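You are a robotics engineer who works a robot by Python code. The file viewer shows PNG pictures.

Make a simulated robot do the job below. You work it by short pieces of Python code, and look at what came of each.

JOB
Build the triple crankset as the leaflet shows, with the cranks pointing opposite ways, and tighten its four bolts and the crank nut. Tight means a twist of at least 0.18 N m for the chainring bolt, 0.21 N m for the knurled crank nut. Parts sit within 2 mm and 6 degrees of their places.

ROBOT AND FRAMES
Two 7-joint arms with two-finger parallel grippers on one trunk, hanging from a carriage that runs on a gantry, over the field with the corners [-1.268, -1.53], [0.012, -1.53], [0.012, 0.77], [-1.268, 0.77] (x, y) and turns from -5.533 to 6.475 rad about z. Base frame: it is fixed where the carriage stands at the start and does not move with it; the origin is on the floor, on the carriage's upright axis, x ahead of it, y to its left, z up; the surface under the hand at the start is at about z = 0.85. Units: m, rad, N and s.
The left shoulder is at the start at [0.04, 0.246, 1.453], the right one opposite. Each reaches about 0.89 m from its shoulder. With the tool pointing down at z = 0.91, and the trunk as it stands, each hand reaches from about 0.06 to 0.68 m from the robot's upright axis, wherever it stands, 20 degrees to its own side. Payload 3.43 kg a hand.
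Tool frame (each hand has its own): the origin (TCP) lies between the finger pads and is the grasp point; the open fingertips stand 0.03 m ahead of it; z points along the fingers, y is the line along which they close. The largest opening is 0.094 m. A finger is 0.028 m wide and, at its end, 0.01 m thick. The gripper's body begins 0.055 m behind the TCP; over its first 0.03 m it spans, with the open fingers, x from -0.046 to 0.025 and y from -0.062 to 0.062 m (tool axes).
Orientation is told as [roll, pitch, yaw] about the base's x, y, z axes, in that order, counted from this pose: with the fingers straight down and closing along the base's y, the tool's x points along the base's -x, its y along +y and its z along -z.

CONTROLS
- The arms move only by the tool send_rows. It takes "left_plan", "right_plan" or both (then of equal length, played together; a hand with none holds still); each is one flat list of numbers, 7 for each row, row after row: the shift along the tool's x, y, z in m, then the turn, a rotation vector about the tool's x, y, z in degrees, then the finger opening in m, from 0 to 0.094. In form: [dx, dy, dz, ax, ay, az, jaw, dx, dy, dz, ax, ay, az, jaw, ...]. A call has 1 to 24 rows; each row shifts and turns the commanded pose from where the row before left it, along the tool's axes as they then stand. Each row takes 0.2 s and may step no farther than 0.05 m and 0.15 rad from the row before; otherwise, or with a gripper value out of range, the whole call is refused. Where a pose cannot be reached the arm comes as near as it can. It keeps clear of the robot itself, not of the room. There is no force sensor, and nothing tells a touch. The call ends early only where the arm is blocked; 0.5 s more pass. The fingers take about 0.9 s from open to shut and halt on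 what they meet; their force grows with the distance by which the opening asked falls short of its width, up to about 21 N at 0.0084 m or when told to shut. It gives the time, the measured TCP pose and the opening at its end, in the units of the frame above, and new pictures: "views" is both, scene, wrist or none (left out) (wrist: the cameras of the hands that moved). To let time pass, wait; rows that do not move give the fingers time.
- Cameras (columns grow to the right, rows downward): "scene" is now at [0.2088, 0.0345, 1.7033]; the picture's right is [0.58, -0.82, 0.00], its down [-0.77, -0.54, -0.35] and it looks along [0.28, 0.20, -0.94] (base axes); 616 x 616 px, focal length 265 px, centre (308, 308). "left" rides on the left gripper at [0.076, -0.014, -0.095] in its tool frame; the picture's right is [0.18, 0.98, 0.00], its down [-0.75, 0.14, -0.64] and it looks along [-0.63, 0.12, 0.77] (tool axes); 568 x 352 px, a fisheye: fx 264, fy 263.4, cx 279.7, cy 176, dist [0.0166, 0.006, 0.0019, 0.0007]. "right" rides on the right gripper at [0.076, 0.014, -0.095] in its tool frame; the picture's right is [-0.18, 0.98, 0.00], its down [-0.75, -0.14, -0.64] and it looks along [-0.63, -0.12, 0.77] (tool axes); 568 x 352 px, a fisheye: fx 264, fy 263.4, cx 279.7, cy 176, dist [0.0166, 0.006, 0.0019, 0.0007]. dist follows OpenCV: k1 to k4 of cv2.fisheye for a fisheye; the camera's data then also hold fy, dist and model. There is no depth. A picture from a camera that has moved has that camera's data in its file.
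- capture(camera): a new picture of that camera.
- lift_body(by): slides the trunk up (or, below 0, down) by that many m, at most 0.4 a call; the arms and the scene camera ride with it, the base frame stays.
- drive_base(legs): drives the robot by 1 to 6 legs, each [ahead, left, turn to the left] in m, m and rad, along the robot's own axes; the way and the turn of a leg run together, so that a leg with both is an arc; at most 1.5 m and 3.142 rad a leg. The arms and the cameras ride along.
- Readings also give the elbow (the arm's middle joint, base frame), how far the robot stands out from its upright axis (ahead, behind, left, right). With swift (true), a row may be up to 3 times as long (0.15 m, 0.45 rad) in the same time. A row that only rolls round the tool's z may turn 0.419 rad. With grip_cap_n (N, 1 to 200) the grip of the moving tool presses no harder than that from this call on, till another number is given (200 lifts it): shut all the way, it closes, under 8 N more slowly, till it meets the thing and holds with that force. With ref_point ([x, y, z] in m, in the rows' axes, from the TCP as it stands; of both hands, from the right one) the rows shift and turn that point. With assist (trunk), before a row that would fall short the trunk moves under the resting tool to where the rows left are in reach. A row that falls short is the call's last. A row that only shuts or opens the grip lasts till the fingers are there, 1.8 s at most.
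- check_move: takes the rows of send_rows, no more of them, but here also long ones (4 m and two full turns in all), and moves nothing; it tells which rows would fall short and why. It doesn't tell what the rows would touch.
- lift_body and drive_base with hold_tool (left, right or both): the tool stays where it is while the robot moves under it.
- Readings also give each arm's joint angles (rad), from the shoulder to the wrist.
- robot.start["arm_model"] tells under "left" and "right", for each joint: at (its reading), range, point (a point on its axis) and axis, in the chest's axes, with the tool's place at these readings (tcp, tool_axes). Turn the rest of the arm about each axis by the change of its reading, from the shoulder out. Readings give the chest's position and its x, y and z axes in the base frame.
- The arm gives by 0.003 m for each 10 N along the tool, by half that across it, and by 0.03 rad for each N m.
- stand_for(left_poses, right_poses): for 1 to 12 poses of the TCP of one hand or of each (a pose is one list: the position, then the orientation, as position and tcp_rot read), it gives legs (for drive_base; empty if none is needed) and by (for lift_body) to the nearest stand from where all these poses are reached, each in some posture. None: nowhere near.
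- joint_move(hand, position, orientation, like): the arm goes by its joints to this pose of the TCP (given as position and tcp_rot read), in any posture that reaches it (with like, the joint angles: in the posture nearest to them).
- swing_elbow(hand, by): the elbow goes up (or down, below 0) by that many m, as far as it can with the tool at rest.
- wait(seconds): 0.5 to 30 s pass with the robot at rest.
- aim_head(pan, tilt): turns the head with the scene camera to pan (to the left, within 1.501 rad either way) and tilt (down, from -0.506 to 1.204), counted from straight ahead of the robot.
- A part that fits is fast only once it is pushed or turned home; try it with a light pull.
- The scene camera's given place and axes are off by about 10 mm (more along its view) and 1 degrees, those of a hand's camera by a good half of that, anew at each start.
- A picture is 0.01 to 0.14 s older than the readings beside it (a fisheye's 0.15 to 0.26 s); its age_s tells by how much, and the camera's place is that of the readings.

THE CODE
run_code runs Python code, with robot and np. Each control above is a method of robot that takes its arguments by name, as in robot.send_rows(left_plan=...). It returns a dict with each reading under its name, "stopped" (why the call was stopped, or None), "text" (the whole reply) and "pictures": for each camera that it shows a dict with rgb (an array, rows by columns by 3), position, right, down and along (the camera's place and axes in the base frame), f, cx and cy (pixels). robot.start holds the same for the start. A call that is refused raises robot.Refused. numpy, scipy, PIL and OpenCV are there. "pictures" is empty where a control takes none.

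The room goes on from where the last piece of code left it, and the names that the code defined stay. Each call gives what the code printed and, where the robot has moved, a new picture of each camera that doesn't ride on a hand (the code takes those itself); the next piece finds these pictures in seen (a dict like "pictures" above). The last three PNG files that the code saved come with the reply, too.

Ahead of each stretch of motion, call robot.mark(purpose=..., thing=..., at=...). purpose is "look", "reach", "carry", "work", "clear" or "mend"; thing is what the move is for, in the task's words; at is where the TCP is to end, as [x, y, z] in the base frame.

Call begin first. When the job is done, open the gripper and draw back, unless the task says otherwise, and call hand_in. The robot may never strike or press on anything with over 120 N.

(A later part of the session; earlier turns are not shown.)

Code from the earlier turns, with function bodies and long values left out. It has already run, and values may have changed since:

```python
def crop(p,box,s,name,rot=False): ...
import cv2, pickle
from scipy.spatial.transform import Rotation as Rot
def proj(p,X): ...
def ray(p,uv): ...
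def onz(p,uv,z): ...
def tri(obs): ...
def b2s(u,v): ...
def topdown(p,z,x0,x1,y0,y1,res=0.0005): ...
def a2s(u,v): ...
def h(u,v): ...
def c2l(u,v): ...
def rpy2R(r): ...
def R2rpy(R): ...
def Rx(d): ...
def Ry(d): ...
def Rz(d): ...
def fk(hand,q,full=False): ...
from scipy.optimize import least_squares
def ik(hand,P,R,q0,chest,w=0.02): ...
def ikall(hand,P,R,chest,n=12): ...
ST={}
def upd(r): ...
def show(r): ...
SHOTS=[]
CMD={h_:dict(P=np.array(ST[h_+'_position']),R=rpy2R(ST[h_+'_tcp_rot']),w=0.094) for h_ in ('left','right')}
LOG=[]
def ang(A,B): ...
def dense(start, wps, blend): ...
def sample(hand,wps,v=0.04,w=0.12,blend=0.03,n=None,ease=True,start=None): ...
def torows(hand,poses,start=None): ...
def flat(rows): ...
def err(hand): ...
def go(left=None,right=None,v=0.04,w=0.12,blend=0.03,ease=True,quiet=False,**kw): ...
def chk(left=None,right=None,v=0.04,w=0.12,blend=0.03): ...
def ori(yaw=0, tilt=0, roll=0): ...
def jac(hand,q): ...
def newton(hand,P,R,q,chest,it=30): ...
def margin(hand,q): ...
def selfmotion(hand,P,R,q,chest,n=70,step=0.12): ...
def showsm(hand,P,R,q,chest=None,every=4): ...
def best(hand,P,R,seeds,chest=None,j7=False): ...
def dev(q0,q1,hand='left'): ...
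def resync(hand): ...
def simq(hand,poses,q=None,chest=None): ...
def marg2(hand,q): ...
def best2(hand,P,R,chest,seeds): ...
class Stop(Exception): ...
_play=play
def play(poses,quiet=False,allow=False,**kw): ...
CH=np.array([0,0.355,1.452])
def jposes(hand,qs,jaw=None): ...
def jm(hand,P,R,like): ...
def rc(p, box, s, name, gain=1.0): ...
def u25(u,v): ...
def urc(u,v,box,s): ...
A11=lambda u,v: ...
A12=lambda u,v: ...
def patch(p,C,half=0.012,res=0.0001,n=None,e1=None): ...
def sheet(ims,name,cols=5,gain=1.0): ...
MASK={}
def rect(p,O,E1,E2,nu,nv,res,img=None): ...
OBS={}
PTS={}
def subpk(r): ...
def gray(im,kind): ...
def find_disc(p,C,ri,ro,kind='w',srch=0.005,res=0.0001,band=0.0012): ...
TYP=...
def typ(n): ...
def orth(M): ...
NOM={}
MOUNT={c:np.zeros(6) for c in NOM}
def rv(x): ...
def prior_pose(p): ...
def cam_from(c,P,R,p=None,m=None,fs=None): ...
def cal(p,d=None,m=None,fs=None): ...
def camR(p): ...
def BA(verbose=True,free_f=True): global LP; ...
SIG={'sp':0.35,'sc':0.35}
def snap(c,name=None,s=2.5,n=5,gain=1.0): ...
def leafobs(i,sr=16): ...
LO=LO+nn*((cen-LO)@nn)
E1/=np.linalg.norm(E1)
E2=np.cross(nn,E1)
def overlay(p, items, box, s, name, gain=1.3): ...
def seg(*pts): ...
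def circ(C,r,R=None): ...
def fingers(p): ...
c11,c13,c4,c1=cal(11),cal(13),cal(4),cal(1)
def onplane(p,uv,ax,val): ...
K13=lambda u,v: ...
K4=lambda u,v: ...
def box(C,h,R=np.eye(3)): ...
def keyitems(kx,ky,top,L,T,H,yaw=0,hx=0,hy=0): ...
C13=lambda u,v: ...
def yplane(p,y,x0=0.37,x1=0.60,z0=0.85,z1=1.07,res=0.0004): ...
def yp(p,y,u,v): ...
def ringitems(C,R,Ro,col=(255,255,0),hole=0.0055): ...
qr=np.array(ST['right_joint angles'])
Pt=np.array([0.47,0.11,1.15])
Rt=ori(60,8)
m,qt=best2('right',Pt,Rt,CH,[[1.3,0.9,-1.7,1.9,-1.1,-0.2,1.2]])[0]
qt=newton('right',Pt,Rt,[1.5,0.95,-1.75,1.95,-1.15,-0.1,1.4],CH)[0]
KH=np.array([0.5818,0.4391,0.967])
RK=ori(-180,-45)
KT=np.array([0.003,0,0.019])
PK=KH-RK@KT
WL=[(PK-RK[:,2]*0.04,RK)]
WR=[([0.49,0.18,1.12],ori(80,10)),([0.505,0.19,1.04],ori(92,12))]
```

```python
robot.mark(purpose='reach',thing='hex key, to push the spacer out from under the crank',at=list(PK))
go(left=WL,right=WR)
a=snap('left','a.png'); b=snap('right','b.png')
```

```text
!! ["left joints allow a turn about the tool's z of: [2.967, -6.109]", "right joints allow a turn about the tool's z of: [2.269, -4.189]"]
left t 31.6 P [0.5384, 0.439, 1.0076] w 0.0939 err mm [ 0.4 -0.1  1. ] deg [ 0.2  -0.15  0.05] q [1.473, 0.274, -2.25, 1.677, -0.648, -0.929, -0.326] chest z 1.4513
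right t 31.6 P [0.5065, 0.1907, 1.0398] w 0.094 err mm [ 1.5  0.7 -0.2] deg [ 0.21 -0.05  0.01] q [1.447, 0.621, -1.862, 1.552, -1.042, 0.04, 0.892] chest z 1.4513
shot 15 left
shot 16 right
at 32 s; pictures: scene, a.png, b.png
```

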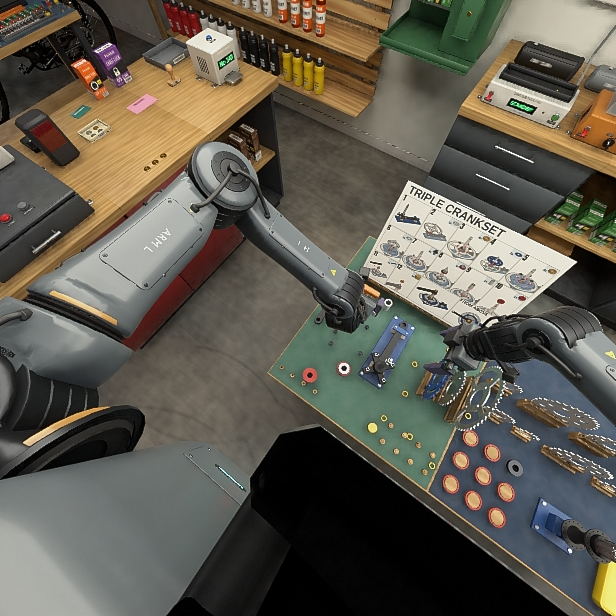

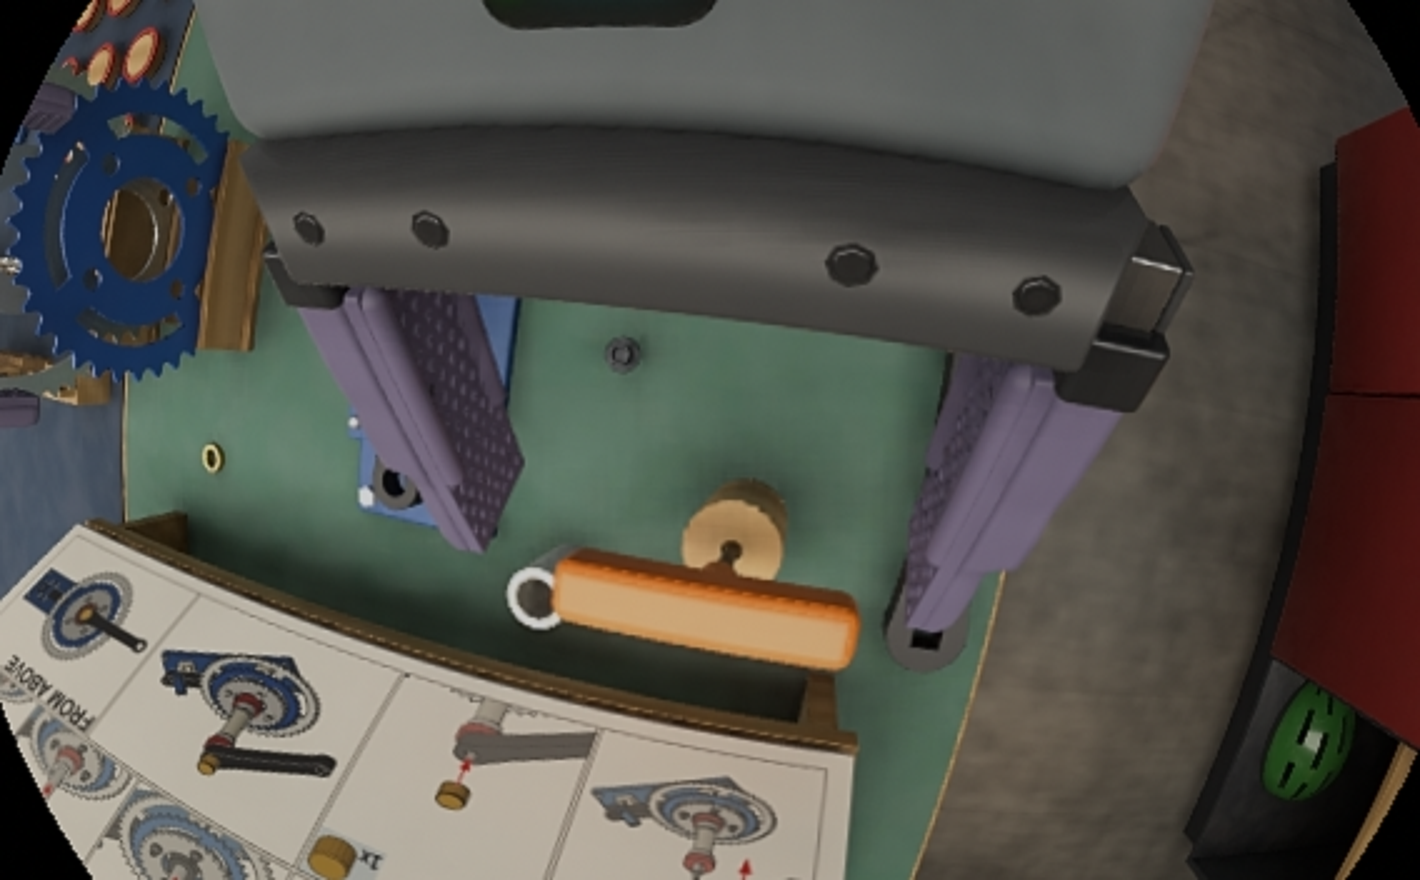

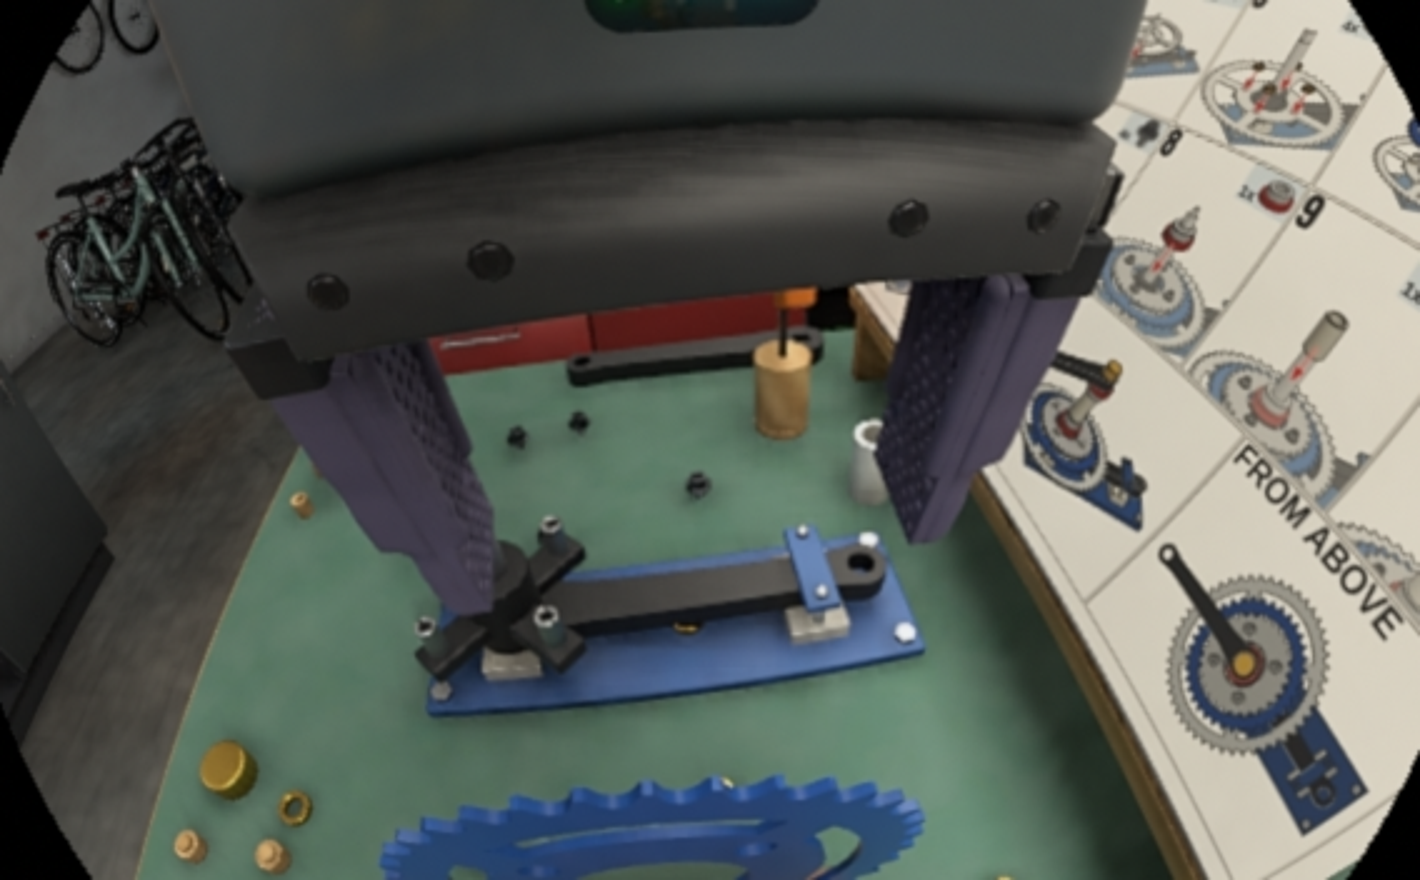

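```python
TYP.update({'kh':(0.003,0.0175,'brass'),'nut':(0,0.014,'brass'),'cupR':(0.009,0.0215,'red')})
PTS['scNR']=np.array([0.3813,0.2527,0.8621]); OBS['scNR']={}
PTS['kh']=np.array([0.5813,0.4391,0.906]); OBS['kh']={}
for n,uv in (('sp3',(1046,621)),('sp4',(1078,794)),('sp5',(1196,742)),('sp6',(1304,740))):
    PTS[n]=onz(c11,u25(*uv),0.8556)[0]; OBS[n]={}
def visible(p,X,r,mask=None):
    uv=proj(p,circ(X,r)[::6]); 
    if (uv<2).any() or (uv[:,0]>565).any() or (uv[:,1]>349).any(): return False
    m=MASK[p['cam']] if mask is None else mask
    return m[np.round(uv[:,1]).astype(int),np.round(uv[:,0]).astype(int)].min()>0
def addobs(i,names,srch=0.003,sheet_=None):
    p=cal(i)
    for n in names:
        ri,ro,kind=typ(n); f=find_disc(p,PTS[n],ri,ro,kind,srch)
        if f is None: print('fail',n,i); continue
        OBS[n][i]=f[1]
        if sheet_ is not None:
            im=patch(p,f[0],ro*1.6,ro*1.6/70).copy(); cv2.circle(im,(70,70),int(70/1.6),(255,0,0),1); cv2.circle(im,(70,70),int(70/1.6*ri/ro),(255,0,0),1); cv2.putText(im,f'{n} {i}',(2,12),0,0.45,(255,255,0),1); sheet_.append(im)
ims=[]
addobs(11,['scNR','sp3','sp4','sp6','kh'],sheet_=ims); addobs(13,['kh'],sheet_=ims); addobs(4,['kh'],sheet_=ims)
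addobs(14,['stNR','stFR','scNR','scFR','scFL','sp1','cupS','sleeve','kh'],sheet_=ims)
addobs(15,['sp1','scFR'],sheet_=ims)
addobs(16,['stNR','stFR','stFL','scNR','scFR','scFL','sp4','kh'],sheet_=ims)
print([leafobs(i) for i in (14,15,16)])
sheet(ims,'a.png',9)
SIG['kh']=0.4
OBS.pop('sp5')
BA()
```

```text
fail stNR 16
fail stFL 16
fail sp4 16
[13, 18, 17]
left [-1.4  -4.19 -3.39  2.08  0.04 -4.92 -2.45] +- [0.54 0.4  0.73 0.99 1.27 1.19 1.41]
right [ 3.06 -5.4  -6.46  0.13 10.59 -5.61  2.05] +- [0.52 0.47 0.78 1.13 1.12 1.23 1.37]
1 left 35 rms 0.11 max 0.24 L49 [ 0.3 -0.1  0.3  1.2 -0.4 -1.6]
2 right 33 rms 0.08 max 0.20 L55 [ 0.3 -0.7 -0.2 -0.3  0.4 -0.8]
3 right 49 rms 0.09 max 0.22 scFR [-0.9  0.3 -0.7  0.1  0.8  0.3]
4 left 30 rms 0.13 max 0.40 kh [-0.2  0.8  0.2  1.   0.7  0.6]
7 right 36 rms 0.10 max 0.22 L55 [-0.5 -0.3 -0.  -1.1  0.4 -0.4]
9 right 44 rms 0.13 max 0.28 L18 [-0.1  0.5  0.4 -0.5 -1.   0.7]
10 left 34 rms 0.08 max 0.19 L46 [-0.1 -0.7  0.2  0.8  0.1 -1.8]
11 left 13 rms 0.13 max 0.25 kh [ 0.6 -0.7  0.4 -1.1 -0.8  0.6]
13 left 17 rms 0.16 max 0.36 scFL [-0.   0.8 -0.5  1.3 -1.5 -0.9]
14 right 22 rms 0.18 max 0.34 scFR [ 0.6  0.4  0.   0.4 -0.7  0.8]
15 left 20 rms 0.21 max 0.42 L48 [ 0.6 -0.4 -0.5 -1.3  0.5  4. ]
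16 right 22 rms 0.22 max 0.52 kh [-0.6  0.   0.6 -0.7  1.7  0.1]
stFL [0.444  0.3111 0.9076] [0.3 0.4 0.7]
stNL [0.3905 0.3109 0.9076] [0.4 0.4 0.7]
stNR [0.3905 0.2572 0.9076] [0.4 0.4 0.7]
stFR [0.4445 0.2572 0.9076] [0.3 0.4 0.6]
scNL [0.3816 0.3148 0.8614] [0.5 0.5 0.7]
scFL [0.6033 0.3155 0.8614] [0.4 0.4 0.7]
scFR [0.6034 0.2533 0.8614] [0.4 0.4 0.7]
sp1 [0.6065 0.1218 0.8551] [0.4 0.5 0.8]
sp2 [0.503  0.1931 0.8551] [0.5 0.7 0.8]
cupS [0.3602 0.3682 0.8691] [0.4 0.4 0.7]
sleeve [0.6201 0.3639 0.8938] [0.4 0.3 0.7]
scNR [0.3816 0.2528 0.8614] [0.5 0.5 0.7]
kh [0.5821 0.4396 0.9051] [0.5 0.4 0.8]
sp3 [0.4059 0.1762 0.8551] [0.7 0.8 0.8]
sp4 [0.3089 0.1949 0.8551] [0.7 0.8 0.8]
sp6 [0.2796 0.0267 0.8551] [0.9 1.4 0.8]
at 32 s; pictures: a.png
```

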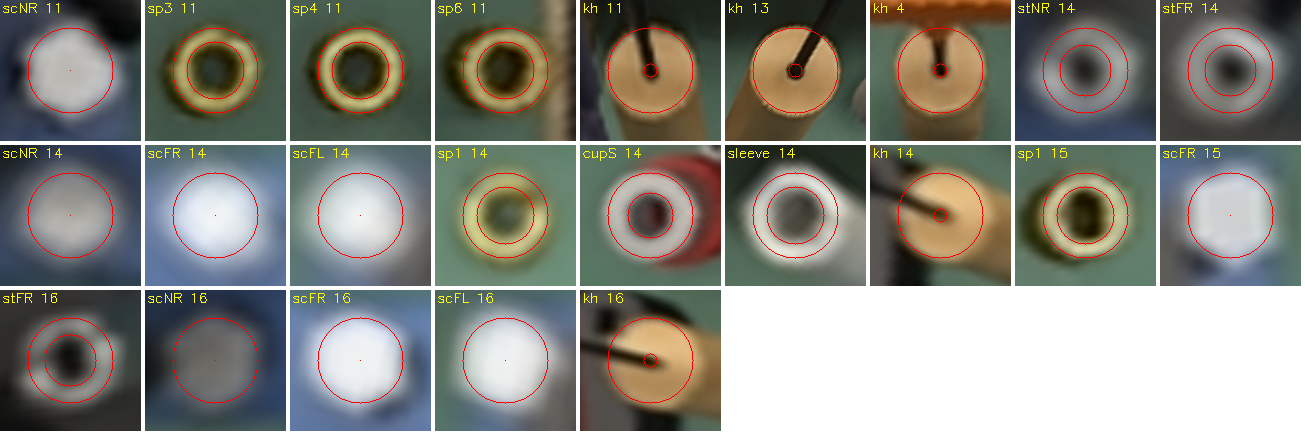

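```python
MOUNT={c:np.r_[MOUNT[c][:6],np.zeros(5)] for c in NOM}
MS=np.array([.005]*3+[.01]*3+[0.004,0.002,2.,2.,0.005])
def cam_from(c,P,R,p=None,m=None):
    m=MOUNT[c] if m is None else m; t,Rm=NOM[c]; Rc=R@rv(m[3:6])@Rm
    q=dict(position=P+R@(t+m[:3]),right=Rc[:,0],down=Rc[:,1],along=Rc[:,2],f=264*(1+m[6]),fy=263.4*(1+m[6]+m[7]),cx=279.7+m[8],cy=176.+m[9],dist=np.array([0.0166+m[10],0.006,0.0019,0.0007]),model='fisheye',cam=c,P=P,R=R)
    if p is not None: q['rgb']=p['rgb']; q['id']=p['id']; q['w']=p['w']
    return q
def cal(p,d=None,m=None):
    if isinstance(p,(int,np.integer)): p=SHOTS[p]
    P0,R0_=prior_pose(p); d=p['d'] if d is None else d
    return cam_from(p['cam'],P0+d[:3],rv(d[3:])@R0_,p,m)
def sig(n,i): return SIG.get((n,i),SIG.get(n,SIG.get(n[:2],0.2 if n[0]=='L' else 0.2)))
def BA(verbose=True,ms=None):
    ms=MS if ms is None else ms
    names=[n for n in OBS if len(OBS[n])>=1]; ids=sorted({i for n in names for i in OBS[n]}); M=11; OC={'left':0,'right':M}
    for i in ids: prior_pose(SHOTS[i])
    x=np.r_[MOUNT['left'],MOUNT['right'],np.concatenate([SHOTS[i]['d'] for i in ids]),np.concatenate([PTS[n] for n in names]),np.zeros(3)]
    o_s=2*M;o_p=o_s+6*len(ids); o_l=o_p+3*len(names); ni={n:k for k,n in enumerate(names)}; N=len(x)
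    per={i:[n for n in names if i in OBS[n]] for i in ids}; UV={i:np.array([OBS[n][i] for n in per[i]]) for i in ids}; IX={i:np.array([ni[n] for n in per[i]]) for i in ids}
    SG={i:np.array([sig(n,i) for n in per[i]]) for i in ids}; nrm=np.cross(E1,E2)
    groups=[[ni[n] for n in names if n[:2]==g] for g in ('st','sc','sp')]
    for it in range(12):
        H=np.zeros((N,N)); g=np.zeros(N); X=x[o_p:o_l].reshape(-1,3)
        def add(cols,J,r): H[np.ix_(cols,cols)]+=J.T@J; g[cols]+=J.T@r
        for k,i in enumerate(ids):
            o=OC[SHOTS[i]['cam']]; cols=np.r_[o:o+M,o_s+6*k:o_s+6*k+6]; v=x[cols].copy(); Xi=X[IX[i]]
            f=lambda v,Xi:proj(cal(SHOTS[i],v[M:],v[:M]),Xi)
            u=f(v,Xi); r=(u-UV[i])/SG[i][:,None]; w=(1/np.sqrt(1+(r**2).sum(1)/4)/SG[i])[:,None]; r=((u-UV[i])*w).ravel(); n=len(Xi)
            J=np.zeros((2*n,M+6+3*n))
            for j in range(M+6): vv=v.copy(); vv[j]+=1e-6; J[:,j]=((f(vv,Xi)-u)*w).ravel()/1e-6
            for a_ in range(3):
                dd=(f(v,Xi+np.eye(3)[a_]*1e-6)-u)*w/1e-6
                for b_ in range(2): J[2*np.arange(n)+b_,M+6+3*np.arange(n)+a_]=dd[:,b_]
            add(np.r_[cols,(o_p+3*IX[i][:,None]+np.arange(3)).ravel()],J,r)
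            s_=np.array([.0006]*3+[.0014]*3); add(cols[M:],np.diag(1/s_),v[M:]/s_)
        for o in (0,M): add(np.arange(o,o+M),np.diag(1/ms),x[o:o+M]/ms)
        for n in names:
            if n[0]=='L':
                D=X[ni[n]]-LO; add(np.r_[o_p+3*ni[n]+np.arange(3),o_l+np.arange(3)],np.r_[nrm,-1,-D@E1,-D@E2][None]/1e-4,np.array([D@nrm-x[o_l]-x[o_l+1]*(D@E1)-x[o_l+2]*(D@E2)])/1e-4)
        for gr in groups:
            A=(np.eye(len(gr))-1/len(gr))/1e-4; add(o_p+3*np.array(gr)+2,A,A@X[gr,2])
        H+=1e-2*np.eye(N); dx=-np.linalg.solve(H,g); x+=dx
        if np.abs(dx[o_s:]).max()<1e-5 and it>2: break
    Cv=np.sqrt(np.diag(np.linalg.inv(H)))
    MOUNT['left']=x[:M].copy();MOUNT['right']=x[M:2*M].copy()
    for k,i in enumerate(ids): SHOTS[i]['d']=x[o_s+6*k:o_s+6*k+6].copy()
    for n in names: PTS[n]=x[o_p+3*ni[n]:o_p+3*ni[n]+3].copy()
    sc=np.array([1000]*8+[1,1,1000])
    for c,o in OC.items(): print(c,np.round(x[o:o+M]*sc,2),'\n  +-',np.round(Cv[o:o+M]*sc,2))
    if verbose:
        for i in ids:
            e=proj(cal(i),np.array([PTS[n] for n in per[i]]))-UV[i]; en=np.linalg.norm(e,axis=1)
            cm=SHOTS[i].get('cmd'); 
            print(i,SHOTS[i]['cam'],len(en),'rms %.2f'%np.sqrt((en**2).mean()),'max %.2f'%en.max(),per[i][en.argmax()],np.round(SHOTS[i]['d']*1000,1),'' if cm is None else ('true-cmd',np.round((cal(i)['P']-cm['P'])*1000,1),np.round(Rot.from_matrix(cal(i)['R']@cm['R'].T).as_rotvec()*1000,1)))
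        for n in names:
            if n[0]!='L': print(n,PTS[n],np.round(Cv[o_p+3*ni[n]:o_p+3*ni[n]+3]*1000,1))
for i in (14,16): OBS['kh'].pop(i)
SIG={'sp':0.3,'sc':0.3,'kh':0.4}
BA(False)
REFL={}; print([leafobs(i) for i in (1,2,3,4,13,14,15,16)])
BA()
```

```text
left [-1.93 -3.98 -4.03 -0.04 -4.59 -6.19 -1.48 -0.8   0.59  1.87 -0.59] 
  +- [0.54 0.41 0.77 2.15 2.05 1.9  1.97 0.82 0.8  0.59 1.02]
right [ 3.07 -5.65 -6.66 -2.46  8.05 -6.42  2.94 -1.36  0.62  0.71  0.29] 
  +- [0.54 0.5  0.81 2.31 1.97 1.99 1.64 0.75 0.85 0.62 0.78]
[29, 30, 45, 26, 6, 13, 18, 17]
left [-1.64 -4.4  -4.07  1.95 -3.48 -5.3  -0.79 -1.01 -0.02  1.39 -0.25] 
  +- [0.53 0.41 0.77 2.11 2.04 1.87 1.96 0.82 0.79 0.59 1.  ]
right [ 3.16 -4.88 -5.91 -0.04  6.9  -5.9   1.34 -1.33  0.51  0.54 -0.29] 
  +- [0.54 0.5  0.81 2.29 1.95 1.98 1.62 0.74 0.84 0.61 0.77]
1 left 36 rms 0.06 max 0.15 scFR [ 0.4 -0.1  0.1  0.9 -0.4 -1.1] 
2 right 33 rms 0.06 max 0.16 sp1 [ 0.5 -0.7 -0.5  0.5  0.5 -1.1] 
3 right 49 rms 0.06 max 0.23 scFR [-0.9  0.2 -0.8  0.1  0.3  0.4] 
4 left 34 rms 0.09 max 0.35 kh [-0.1  0.9  0.   0.3  1.   1.3] 
7 right 36 rms 0.07 max 0.18 scFL [-0.4 -0.4 -0.2 -1.6  0.3  0.2] 
9 right 44 rms 0.10 max 0.31 L35 [ 0.   0.5  0.2 -0.3 -0.9  0.8] 
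10 left 34 rms 0.06 max 0.15 L15 [-0.1 -0.4 -0.1  0.6  0.  -1.9] 
11 left 13 rms 0.13 max 0.23 scFR [ 0.6 -0.7  0.5 -1.  -1.   0.7] 
13 left 17 rms 0.15 max 0.49 scFL [ 0.   0.6 -0.5  1.2 -1.8 -0.9] ('true-cmd', array([ 0.5, -0.6, -0.8]), array([ 0.5, -3. , -3.5]))
14 right 21 rms 0.15 max 0.38 scNR [ 0.4  0.1  0.3  0.4 -0.4  0.9] ('true-cmd', array([ 0.3, -0.9,  0.9]), array([ 5.2, -2.1, -0.3]))
15 left 20 rms 0.09 max 0.17 L49 [ 0.3  0.  -0.1 -1.   0.5  2.5] ('true-cmd', array([-0. , -0.8,  0.6]), array([ 2.1, -2.4,  2. ]))
16 right 21 rms 0.16 max 0.55 scFL [-0.7 -0.   1.1 -0.8  0.9 -0.6] ('true-cmd', array([0.8, 0.4, 1.3]), array([ 1.8,  0.6, -0.4]))
stFL [0.4439 0.3108 0.9078] [0.3 0.3 0.6]
stNL [0.3904 0.3106 0.9078] [0.4 0.4 0.6]
stNR [0.3903 0.2569 0.9078] [0.4 0.4 0.6]
stFR [0.4443 0.257  0.9078] [0.3 0.4 0.6]
scNL [0.3814 0.3145 0.8613] [0.4 0.5 0.7]
scFL [0.6032 0.3153 0.8613] [0.4 0.4 0.7]
scFR [0.6033 0.2533 0.8614] [0.4 0.4 0.7]
sp1 [0.6065 0.1218 0.8549] [0.4 0.5 0.7]
sp2 [0.5028 0.1927 0.8549] [0.5 0.6 0.7]
cupS [0.36   0.3679 0.8692] [0.4 0.4 0.7]
sleeve [0.62   0.3636 0.8937] [0.4 0.3 0.6]
scNR [0.3815 0.2527 0.8613] [0.5 0.5 0.7]
kh [0.5814 0.4395 0.9054] [0.8 0.5 1. ]
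sp3 [0.4058 0.1759 0.8549] [0.6 0.7 0.7]
sp4 [0.3086 0.1945 0.8549] [0.6 0.7 0.7]
sp6 [0.2793 0.0267 0.8549] [0.9 1.3 0.7]
at 32 s; pictures: none, as the robot has not moved
```

```python
c15=cal(15);c16=cal(16)
it=keyitems(0.5814,0.4395,0.975,0.08,0.015,0.017,0,0.0003,0)
overlay(c15,it+fingers(c15),(440,440,1000,720),6,'a.png',1.1)
f=find_disc(c16,[0.4998,0.281,0.8625],0.006,0.009,'brass',0.004); print(f)
it=[(circ([0.4998,0.281,z],0.009),(255,0,0)) for z in (0.8585,0.8625)]+[(x,(0,255,255)) for x in box([0.50,0.284,0.875],np.array([0.045,0.0112,0.006]))]
i1=overlay(c16,it,(560,540,820,700),10,None); i2=overlay(cal(13),it,(520,430,780,570),10,None,2.2)
sheet([i1,i2],'b.png',1)
```

```text
(array([0.5025, 0.2818, 0.8625]), array([292.3472, 104.7442]), np.float64(10.69778199427505))
at 32 s; pictures: a.png, b.png
```

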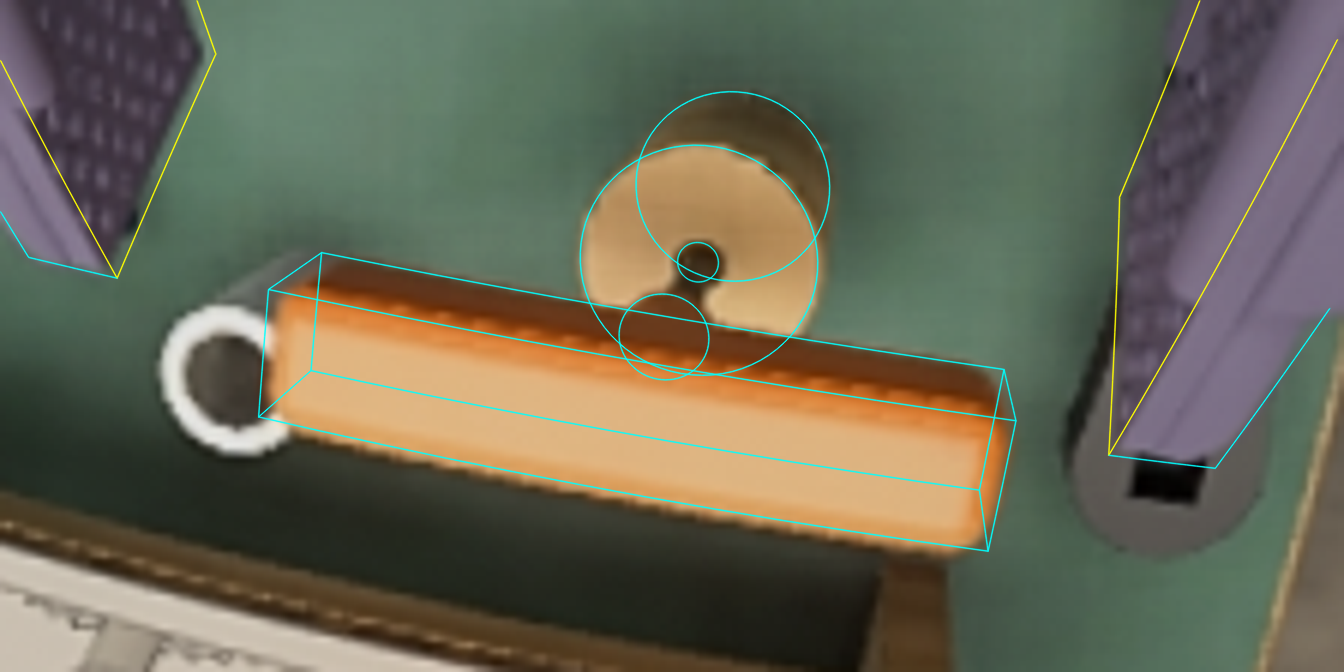

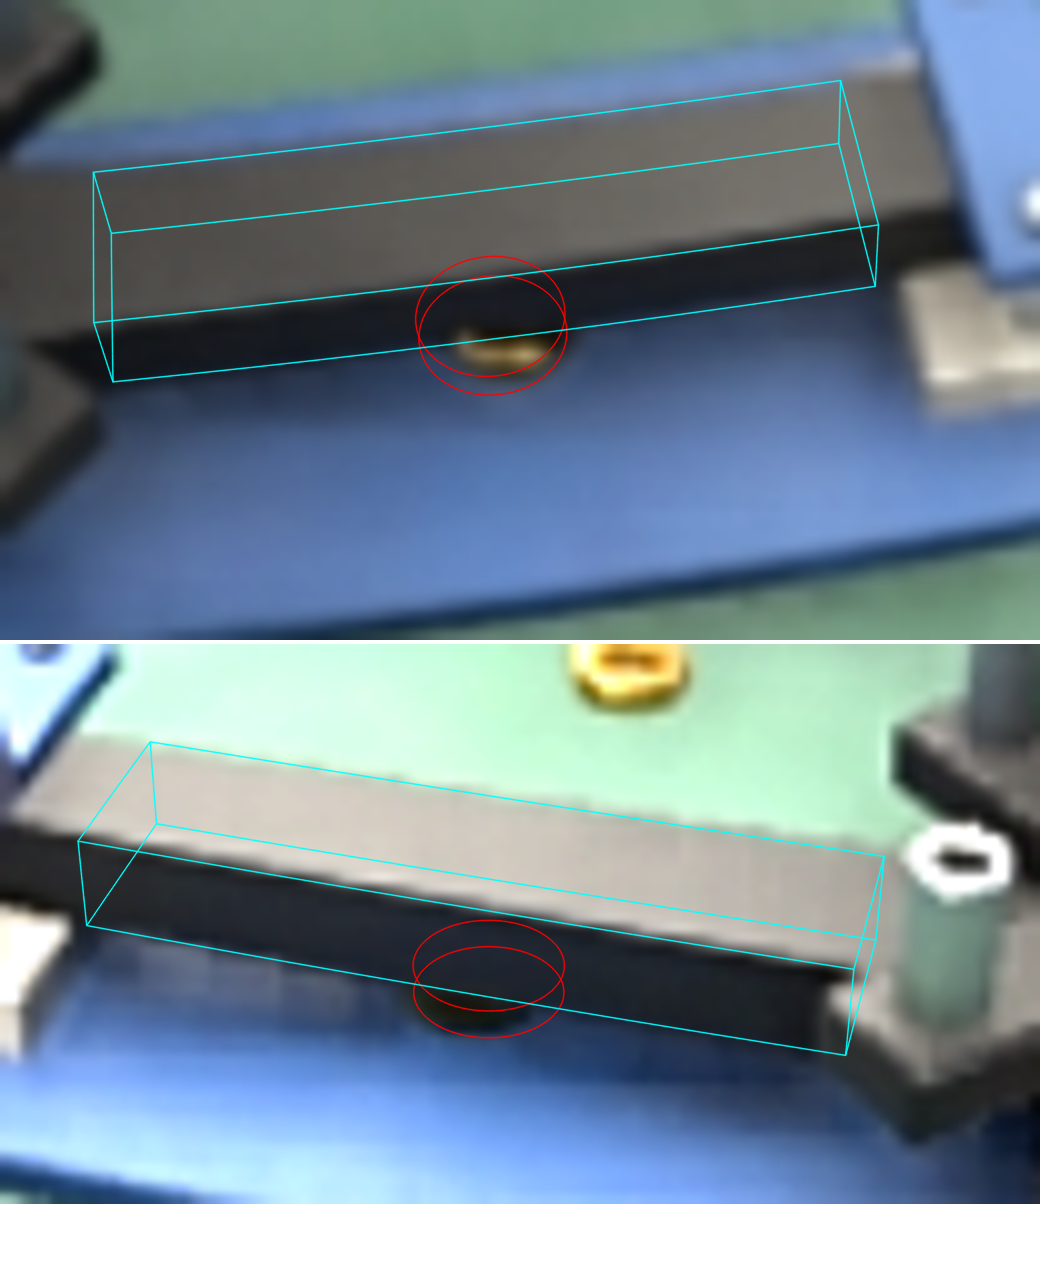

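```python
def grip(hand,w,hold=1,**kw):
    c=CMD[hand]; return play({hand:[(c['P'],c['R'],w)]*hold},**kw)
KH=np.array([0.5818,0.4398,0.9665]); PK=KH-RK@KT
s_t=RK.T@np.array([0,0,-1.]); LK=0.11; TIP=KT+LK*s_t
RP=ori(-90,33); 
Phov=np.array([0.5017,0.322,0.885])-RP@TIP
Wlift=[(PK+[0,0,0.075],RK),(Phov+[0.005,0.005,0.075],RP),(Phov,RP)]
for p,r,j in sample('left',Wlift,start=dict(P=PK,R=RK,w=0),blend=0.02): print(np.round(p,3),np.round(p+r@TIP,3),np.round(p+r@(KT+[0,.055,0]),3),np.round(p+r@(KT-[0,.055,0]),3))
chk(left=[(PK,RK)]+Wlift)
```

```text
[0.566 0.44  1.002] [0.582 0.44  0.88 ] [0.582 0.385 0.99 ] [0.582 0.495 0.99 ]
[0.566 0.44  1.041] [0.581 0.44  0.92 ] [0.582 0.385 1.03 ] [0.582 0.495 1.03 ]
[0.563 0.44  1.05 ] [0.571 0.433 0.928] [0.582 0.386 1.041] [0.573 0.495 1.034]
[0.559 0.44  1.047] [0.561 0.426 0.925] [0.582 0.387 1.04 ] [0.564 0.495 1.027]
[0.556 0.44  1.044] [0.551 0.419 0.923] [0.582 0.389 1.038] [0.555 0.494 1.021]
[0.552 0.44  1.04 ] [0.542 0.411 0.922] [0.582 0.391 1.037] [0.546 0.492 1.014]
[0.549 0.441 1.037] [0.534 0.403 0.922] [0.582 0.393 1.035] [0.537 0.49  1.008]
[0.545 0.441 1.034] [0.526 0.394 0.923] [0.582 0.396 1.032] [0.528 0.487 1.003]
[0.541 0.441 1.031] [0.52  0.386 0.924] [0.582 0.399 1.029] [0.519 0.484 0.999]
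[0.538 0.441 1.028] [0.514 0.378 0.926] [0.581 0.402 1.026] [0.51  0.48  0.994]
[0.534 0.441 1.025] [0.509 0.37  0.929] [0.58  0.406 1.022] [0.501 0.475 0.991]
[0.531 0.441 1.022] [0.506 0.362 0.932] [0.579 0.409 1.018] [0.493 0.471 0.988]
[0.527 0.442 1.018] [0.503 0.355 0.935] [0.578 0.413 1.014] [0.485 0.466 0.986]
[0.524 0.442 1.015] [0.502 0.348 0.939] [0.576 0.417 1.009] [0.478 0.46  0.984]
[0.52  0.442 1.012] [0.501 0.342 0.944] [0.574 0.421 1.004] [0.471 0.455 0.983]
[0.516 0.442 1.009] [0.502 0.337 0.948] [0.571 0.425 0.999] [0.465 0.449 0.982]
[0.513 0.442 1.006] [0.503 0.333 0.953] [0.568 0.429 0.993] [0.46  0.444 0.982]
[0.509 0.442 1.003] [0.505 0.329 0.957] [0.565 0.432 0.987] [0.455 0.438 0.982]
[0.505 0.441 0.98 ] [0.505 0.326 0.94 ] [0.56  0.433 0.963] [0.45  0.433 0.963]
[0.503 0.438 0.941] [0.503 0.323 0.901] [0.558 0.431 0.924] [0.448 0.431 0.924]
[0.502 0.437 0.925] [0.502 0.322 0.885] [0.557 0.43  0.908] [0.447 0.43  0.908]
22 every row is in reach
at 32 s; pictures: scene
```

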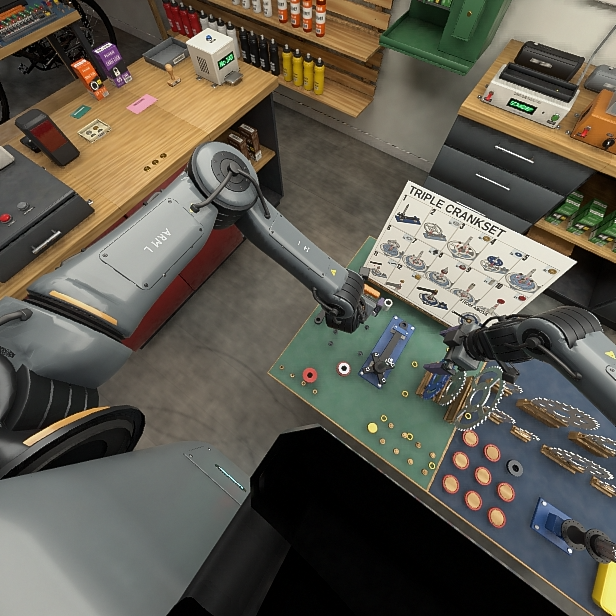

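```python
go(left=[(PK,RK)],v=0.015)
grip('left',0.066)
a=snap('left','a.png')
```

```text
!! ["left joints allow a turn about the tool's z of: [2.793, -5.585]"]
left t 32.9 P [0.5649, 0.4384, 0.9787] w 0.0939 err mm [-1.3 -1.4  0.9] deg [ 0.12 -0.15 -0.03] q [1.384, 0.271, -2.231, 1.52, -0.503, -0.88, -0.504] chest z 1.4545
!! ["left joints allow a turn about the tool's z of: [2.793, -5.585]"]
left t 33.6 P [0.565, 0.4386, 0.9788] w 0.0793 err mm [-1.2 -1.2  1. ] deg [-0.04  0.14 -0.01] q [1.386, 0.272, -2.229, 1.52, -0.503, -0.873, -0.504] chest z 1.4545
shot 17 left
at 34 s; pictures: scene, a.png
```

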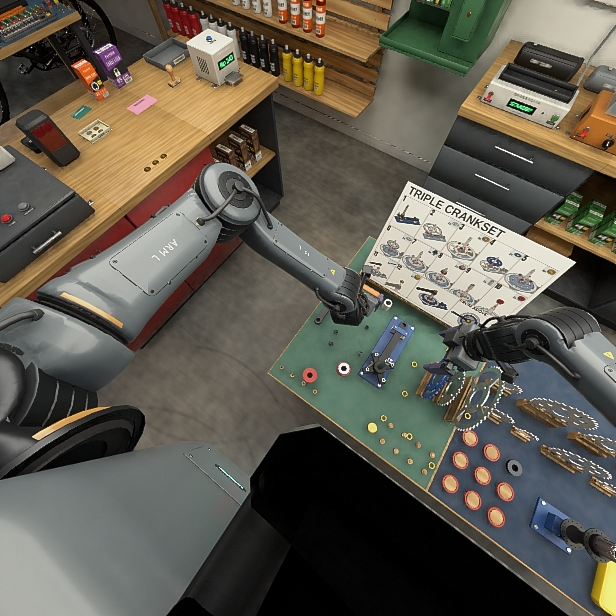

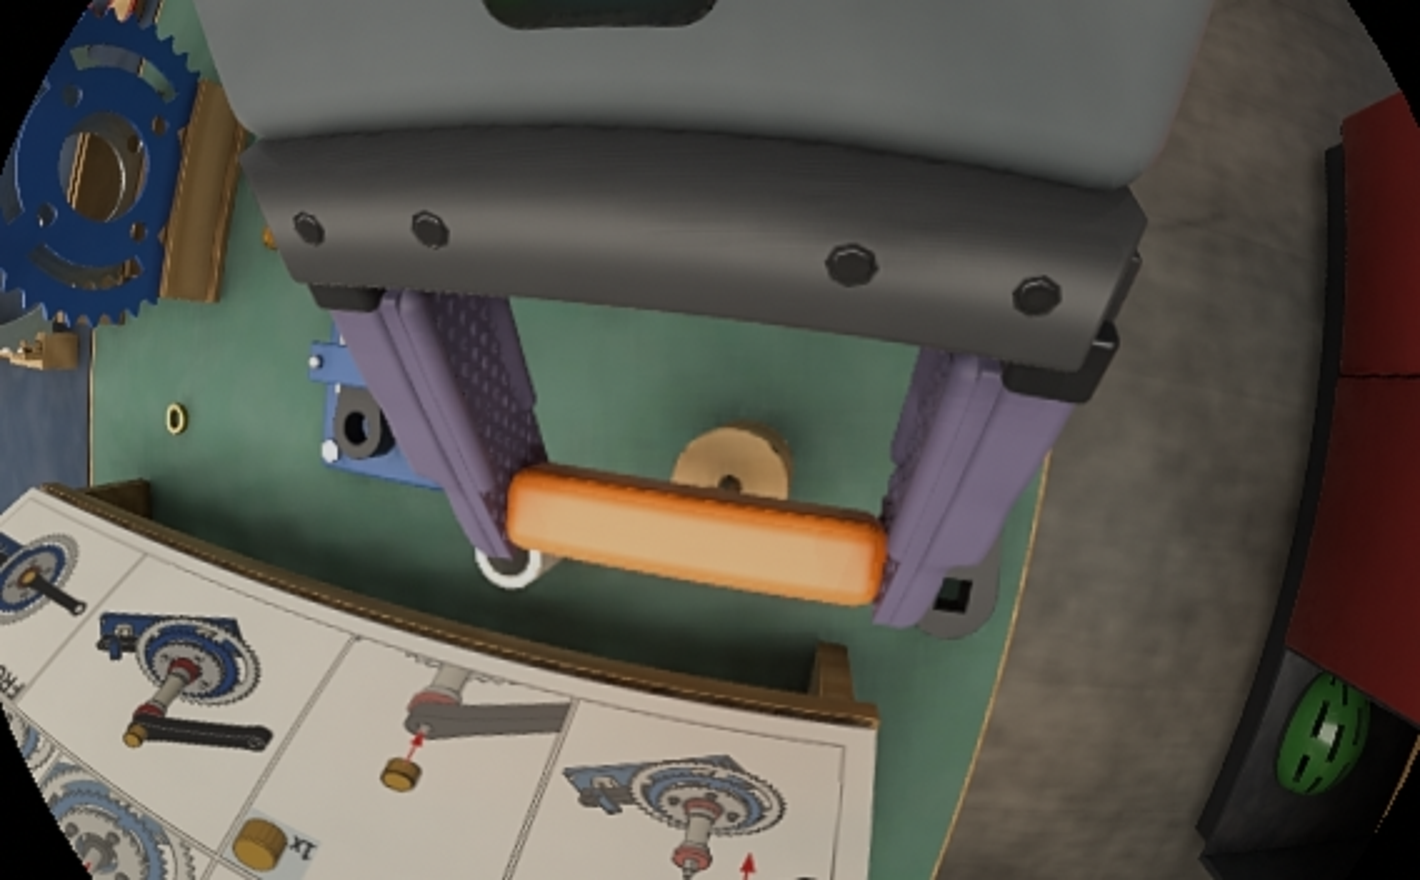

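```python
_play0=_play
def _play(poses,quiet=False,**kw):
    N=max(len(p) for p in poses.values())
    for h_ in poses: poses[h_]=list(poses[h_])+[poses[h_][-1]]*(N-len(poses[h_]))
    nch=int(np.ceil(N/24)); edges=np.round(np.linspace(0,N,nch+1)).astype(int)
    for a,b in zip(edges[:-1],edges[1:]):
        args={h_+'_plan':flat(torows(h_,p[a:b])) for h_,p in poses.items()}
        r=upd(robot.send_rows(**args,**kw))
        for h_,p in poses.items(): CMD[h_]=dict(P=p[b-1][0],R=p[b-1][1],w=p[b-1][2])
        LOG.append((dict(ST),{k:dict(v) for k,v in CMD.items()}))
        extra=[l for l in r['text'].split('\n') if 'joints allow a turn' not in l and l.split(':')[0] not in ('time','left_position','left_tcp_rot','left_width','left_joint angles','left_elbow','right_position','right_tcp_rot','right_width','right_joint angles','right_elbow','trunk travel left (down, up)','robot x, y, heading','stands out','chest position','chest axes','head pan, tilt')]
        if extra: print('!!',extra)
        if r['stopped'] or 'short' in r['text']: break
    if not quiet:
        for h_ in poses:
            e,a_=err(h_); print(h_,'t',ST['time'],'P',ST[h_+'_position'],'w',ST[h_+'_width'],'err mm',np.round(e,1),'deg',np.round(a_,2),'q',ST[h_+'_joint angles'],'cz',ST['chest position'][2])
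    return r
robot.mark(purpose='carry',thing='hex key to the gap under the fixed crank',at=list(Phov))
go(left=Wlift,blend=0.02,v=0.035)
a=snap('left','a.png',gain=1.3); b=snap('right','b.png',gain=1.2)
```

```text
left t 38.4 P [0.5012, 0.4384, 0.9258] w 0.0793 err mm [-0.5  1.   0.4] deg [0.05 0.05 0.01] q [0.934, 0.497, -1.456, 1.199, -0.855, 0.065, 0.517] cz 1.451
shot 18 left
shot 19 right
at 38 s; pictures: scene, a.png, b.png
```

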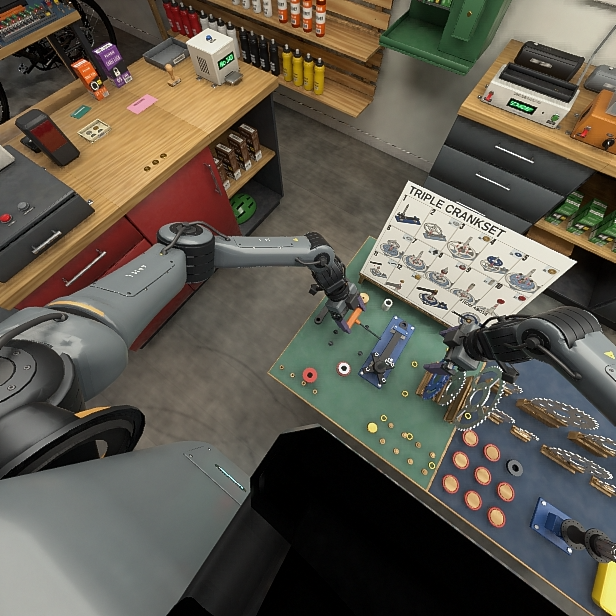

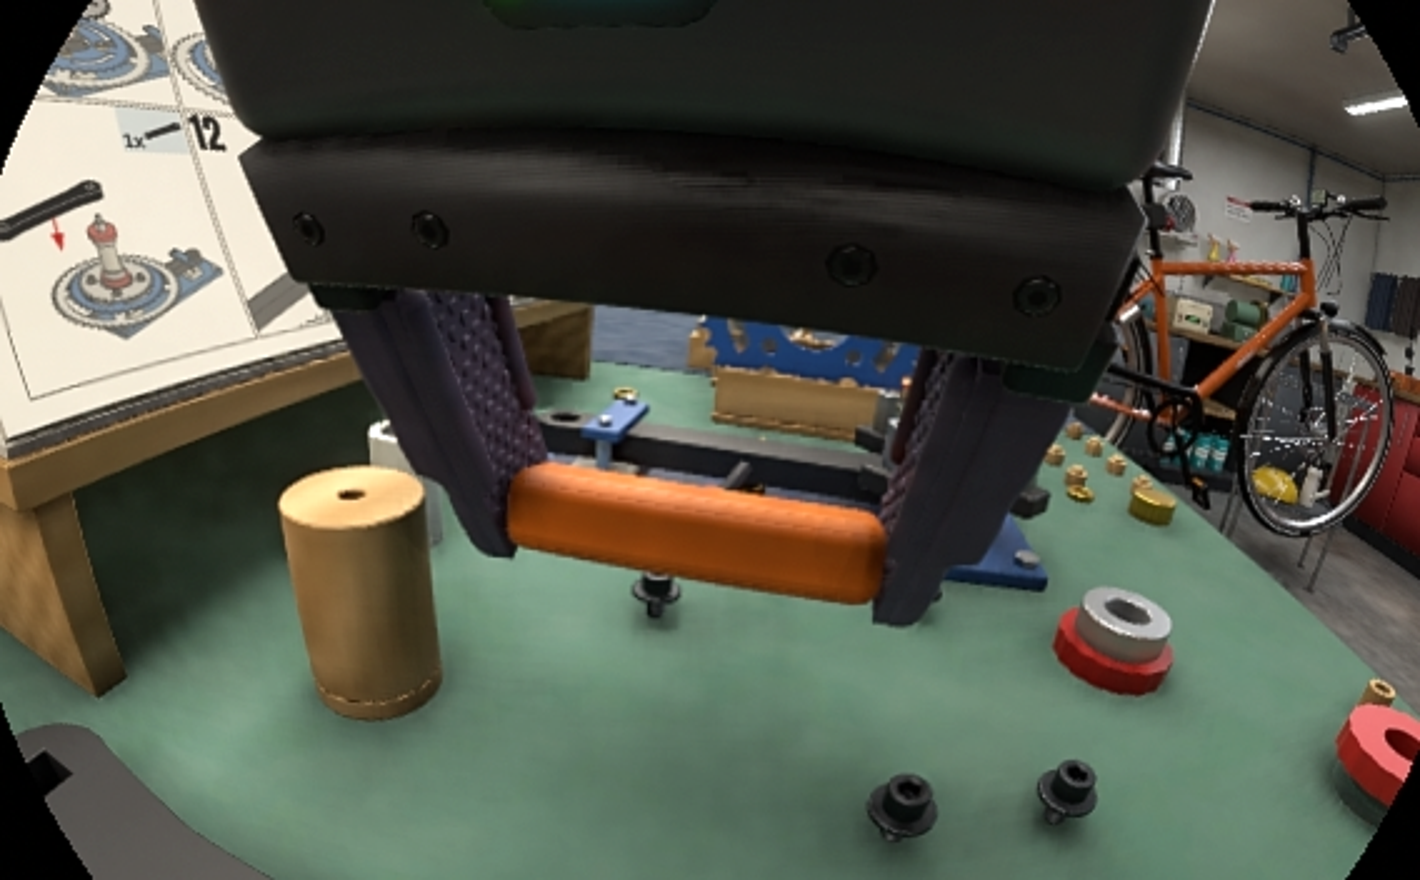

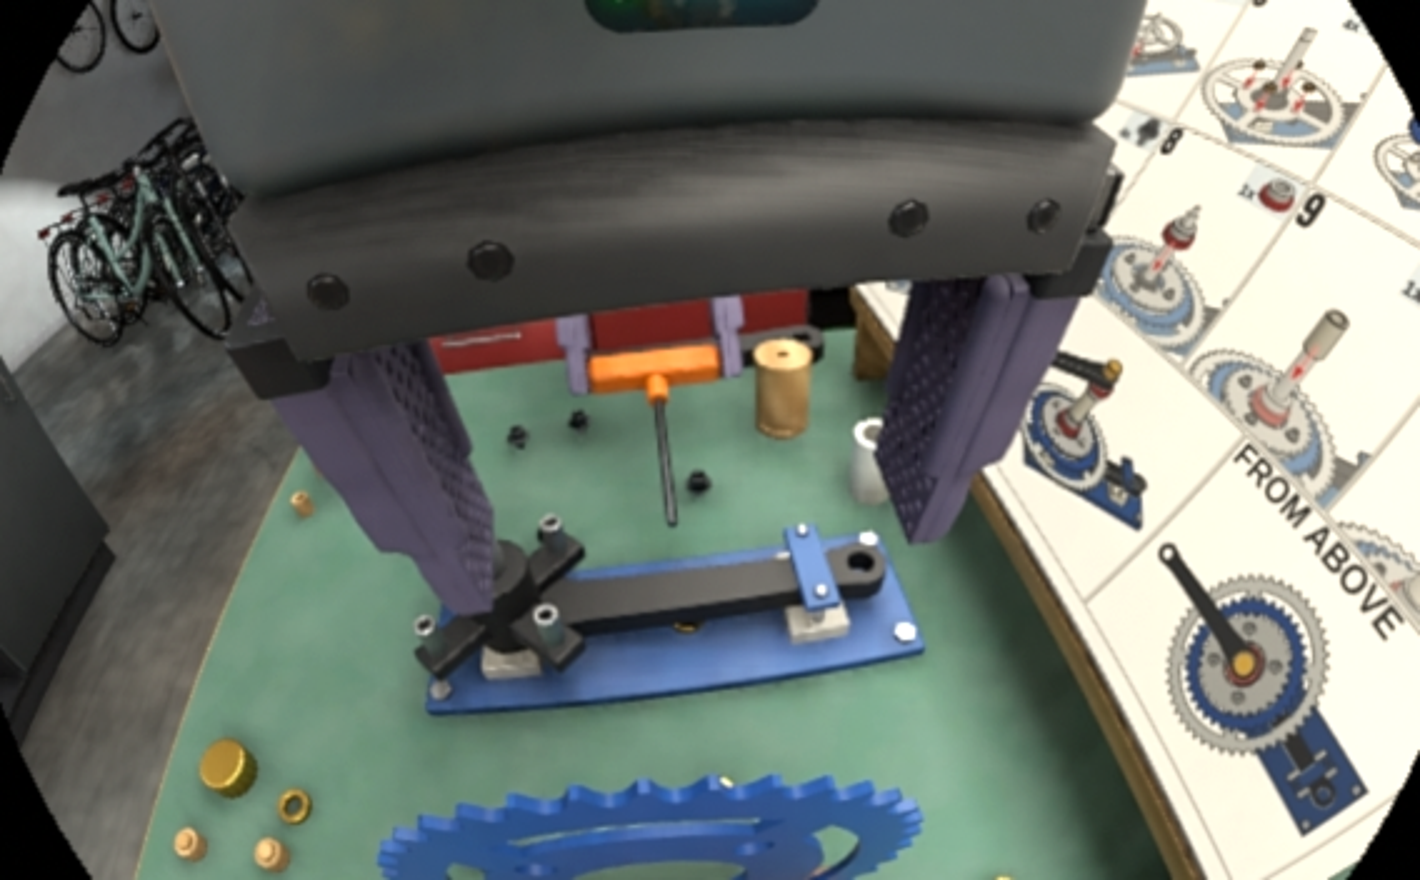

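```python
def loc(i,names=(),leaf=True,srch=0.003,sheet_=None,iters=2):
    p=SHOTS[i]; prior_pose(p)
    for it in range(iters):
        addobs(i,names,srch,sheet_ if it==iters-1 else None)
        if leaf: leafobs(i)
        ns=[n for n in OBS if i in OBS[n]]
        if not ns: print('no features'); break
        X=np.array([PTS[n] for n in ns]); UV=np.array([OBS[n][i] for n in ns]); sg=np.array([sig(n,i) for n in ns])[:,None]
        def f(d):
            r=(proj(cal(p,d),X)-UV)/sg; r=r/(1+(r**2).sum(1)[:,None]/4)**0.25
            return np.r_[r.ravel(),d[:3]/0.0006,d[3:]/0.0014]
        p['d']=least_squares(f,p['d'],x_scale=1e-3).x
    c=cal(p)
    if ns:
        en=np.linalg.norm(proj(c,X)-UV,axis=1); cm=p['cmd']
        print('loc',i,len(ns),'rms %.2f max %.2f %s'%(np.sqrt((en**2).mean()),en.max(),ns[en.argmax()]),'d',np.round(p['d']*1000,1),'true-cmd',np.round((c['P']-cm['P'])*1000,1),np.round(Rot.from_matrix(c['R']@cm['R'].T).as_rotvec()*1000,1))
    return c
ims=[]
c19=loc(19,['stNR','stFR','stFL','scNR','scFR','scFL','sp4'],sheet_=ims)
c18=loc(18,['cupS','scNL','kh'],sheet_=ims,srch=0.005)
c17=loc(17,['sp1','scFR'],sheet_=ims)
sheet(ims,'c.png',9)
def keymodel(c,TIP):
    P,R=c['P'],c['R']; s=(TIP-KT)/np.linalg.norm(TIP-KT); Rk=np.c_[np.cross([0,1,0],-s),[0,1,0],-s]
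    it=[(P+x@R.T,(0,255,255)) for x in box(KT,np.array([.0075,.04,.0085]),Rk)]
    it+=[(P+circ(TIP,0.0023,Rk)@R.T,(255,0,0)),(P+seg(KT,TIP)@R.T,(255,0,0))]
    return it
overlay(c18,keymodel(c18,TIP),(640,420,860,560),12,'a.png',2); overlay(c19,keymodel(c18,TIP),(570,330,760,550),11,'b.png',1.3)
```

```text
loc 19 24 rms 0.19 max 0.46 scFL d [-0.4 -0.1  0.8 -1.   1.5  0.1] true-cmd [0.9 0.3 1. ] [1.3 0.9 0.1]
loc 18 7 rms 0.52 max 1.08 kh d [-0.   0.2  1.4  0.1  0.2  0.4] true-cmd [-1.2  0.4  1.3] [0.5 1.3 1.1]
fail sp1 17
loc 17 15 rms 0.16 max 0.26 scFR d [ 0.2  1.6 -0.1  3.1 -0.2 -2.7] true-cmd [-1.  -0.1  1. ] [ 2.5  1.4 -2.9]
at 38 s; pictures: c.png, a.png, b.png
```

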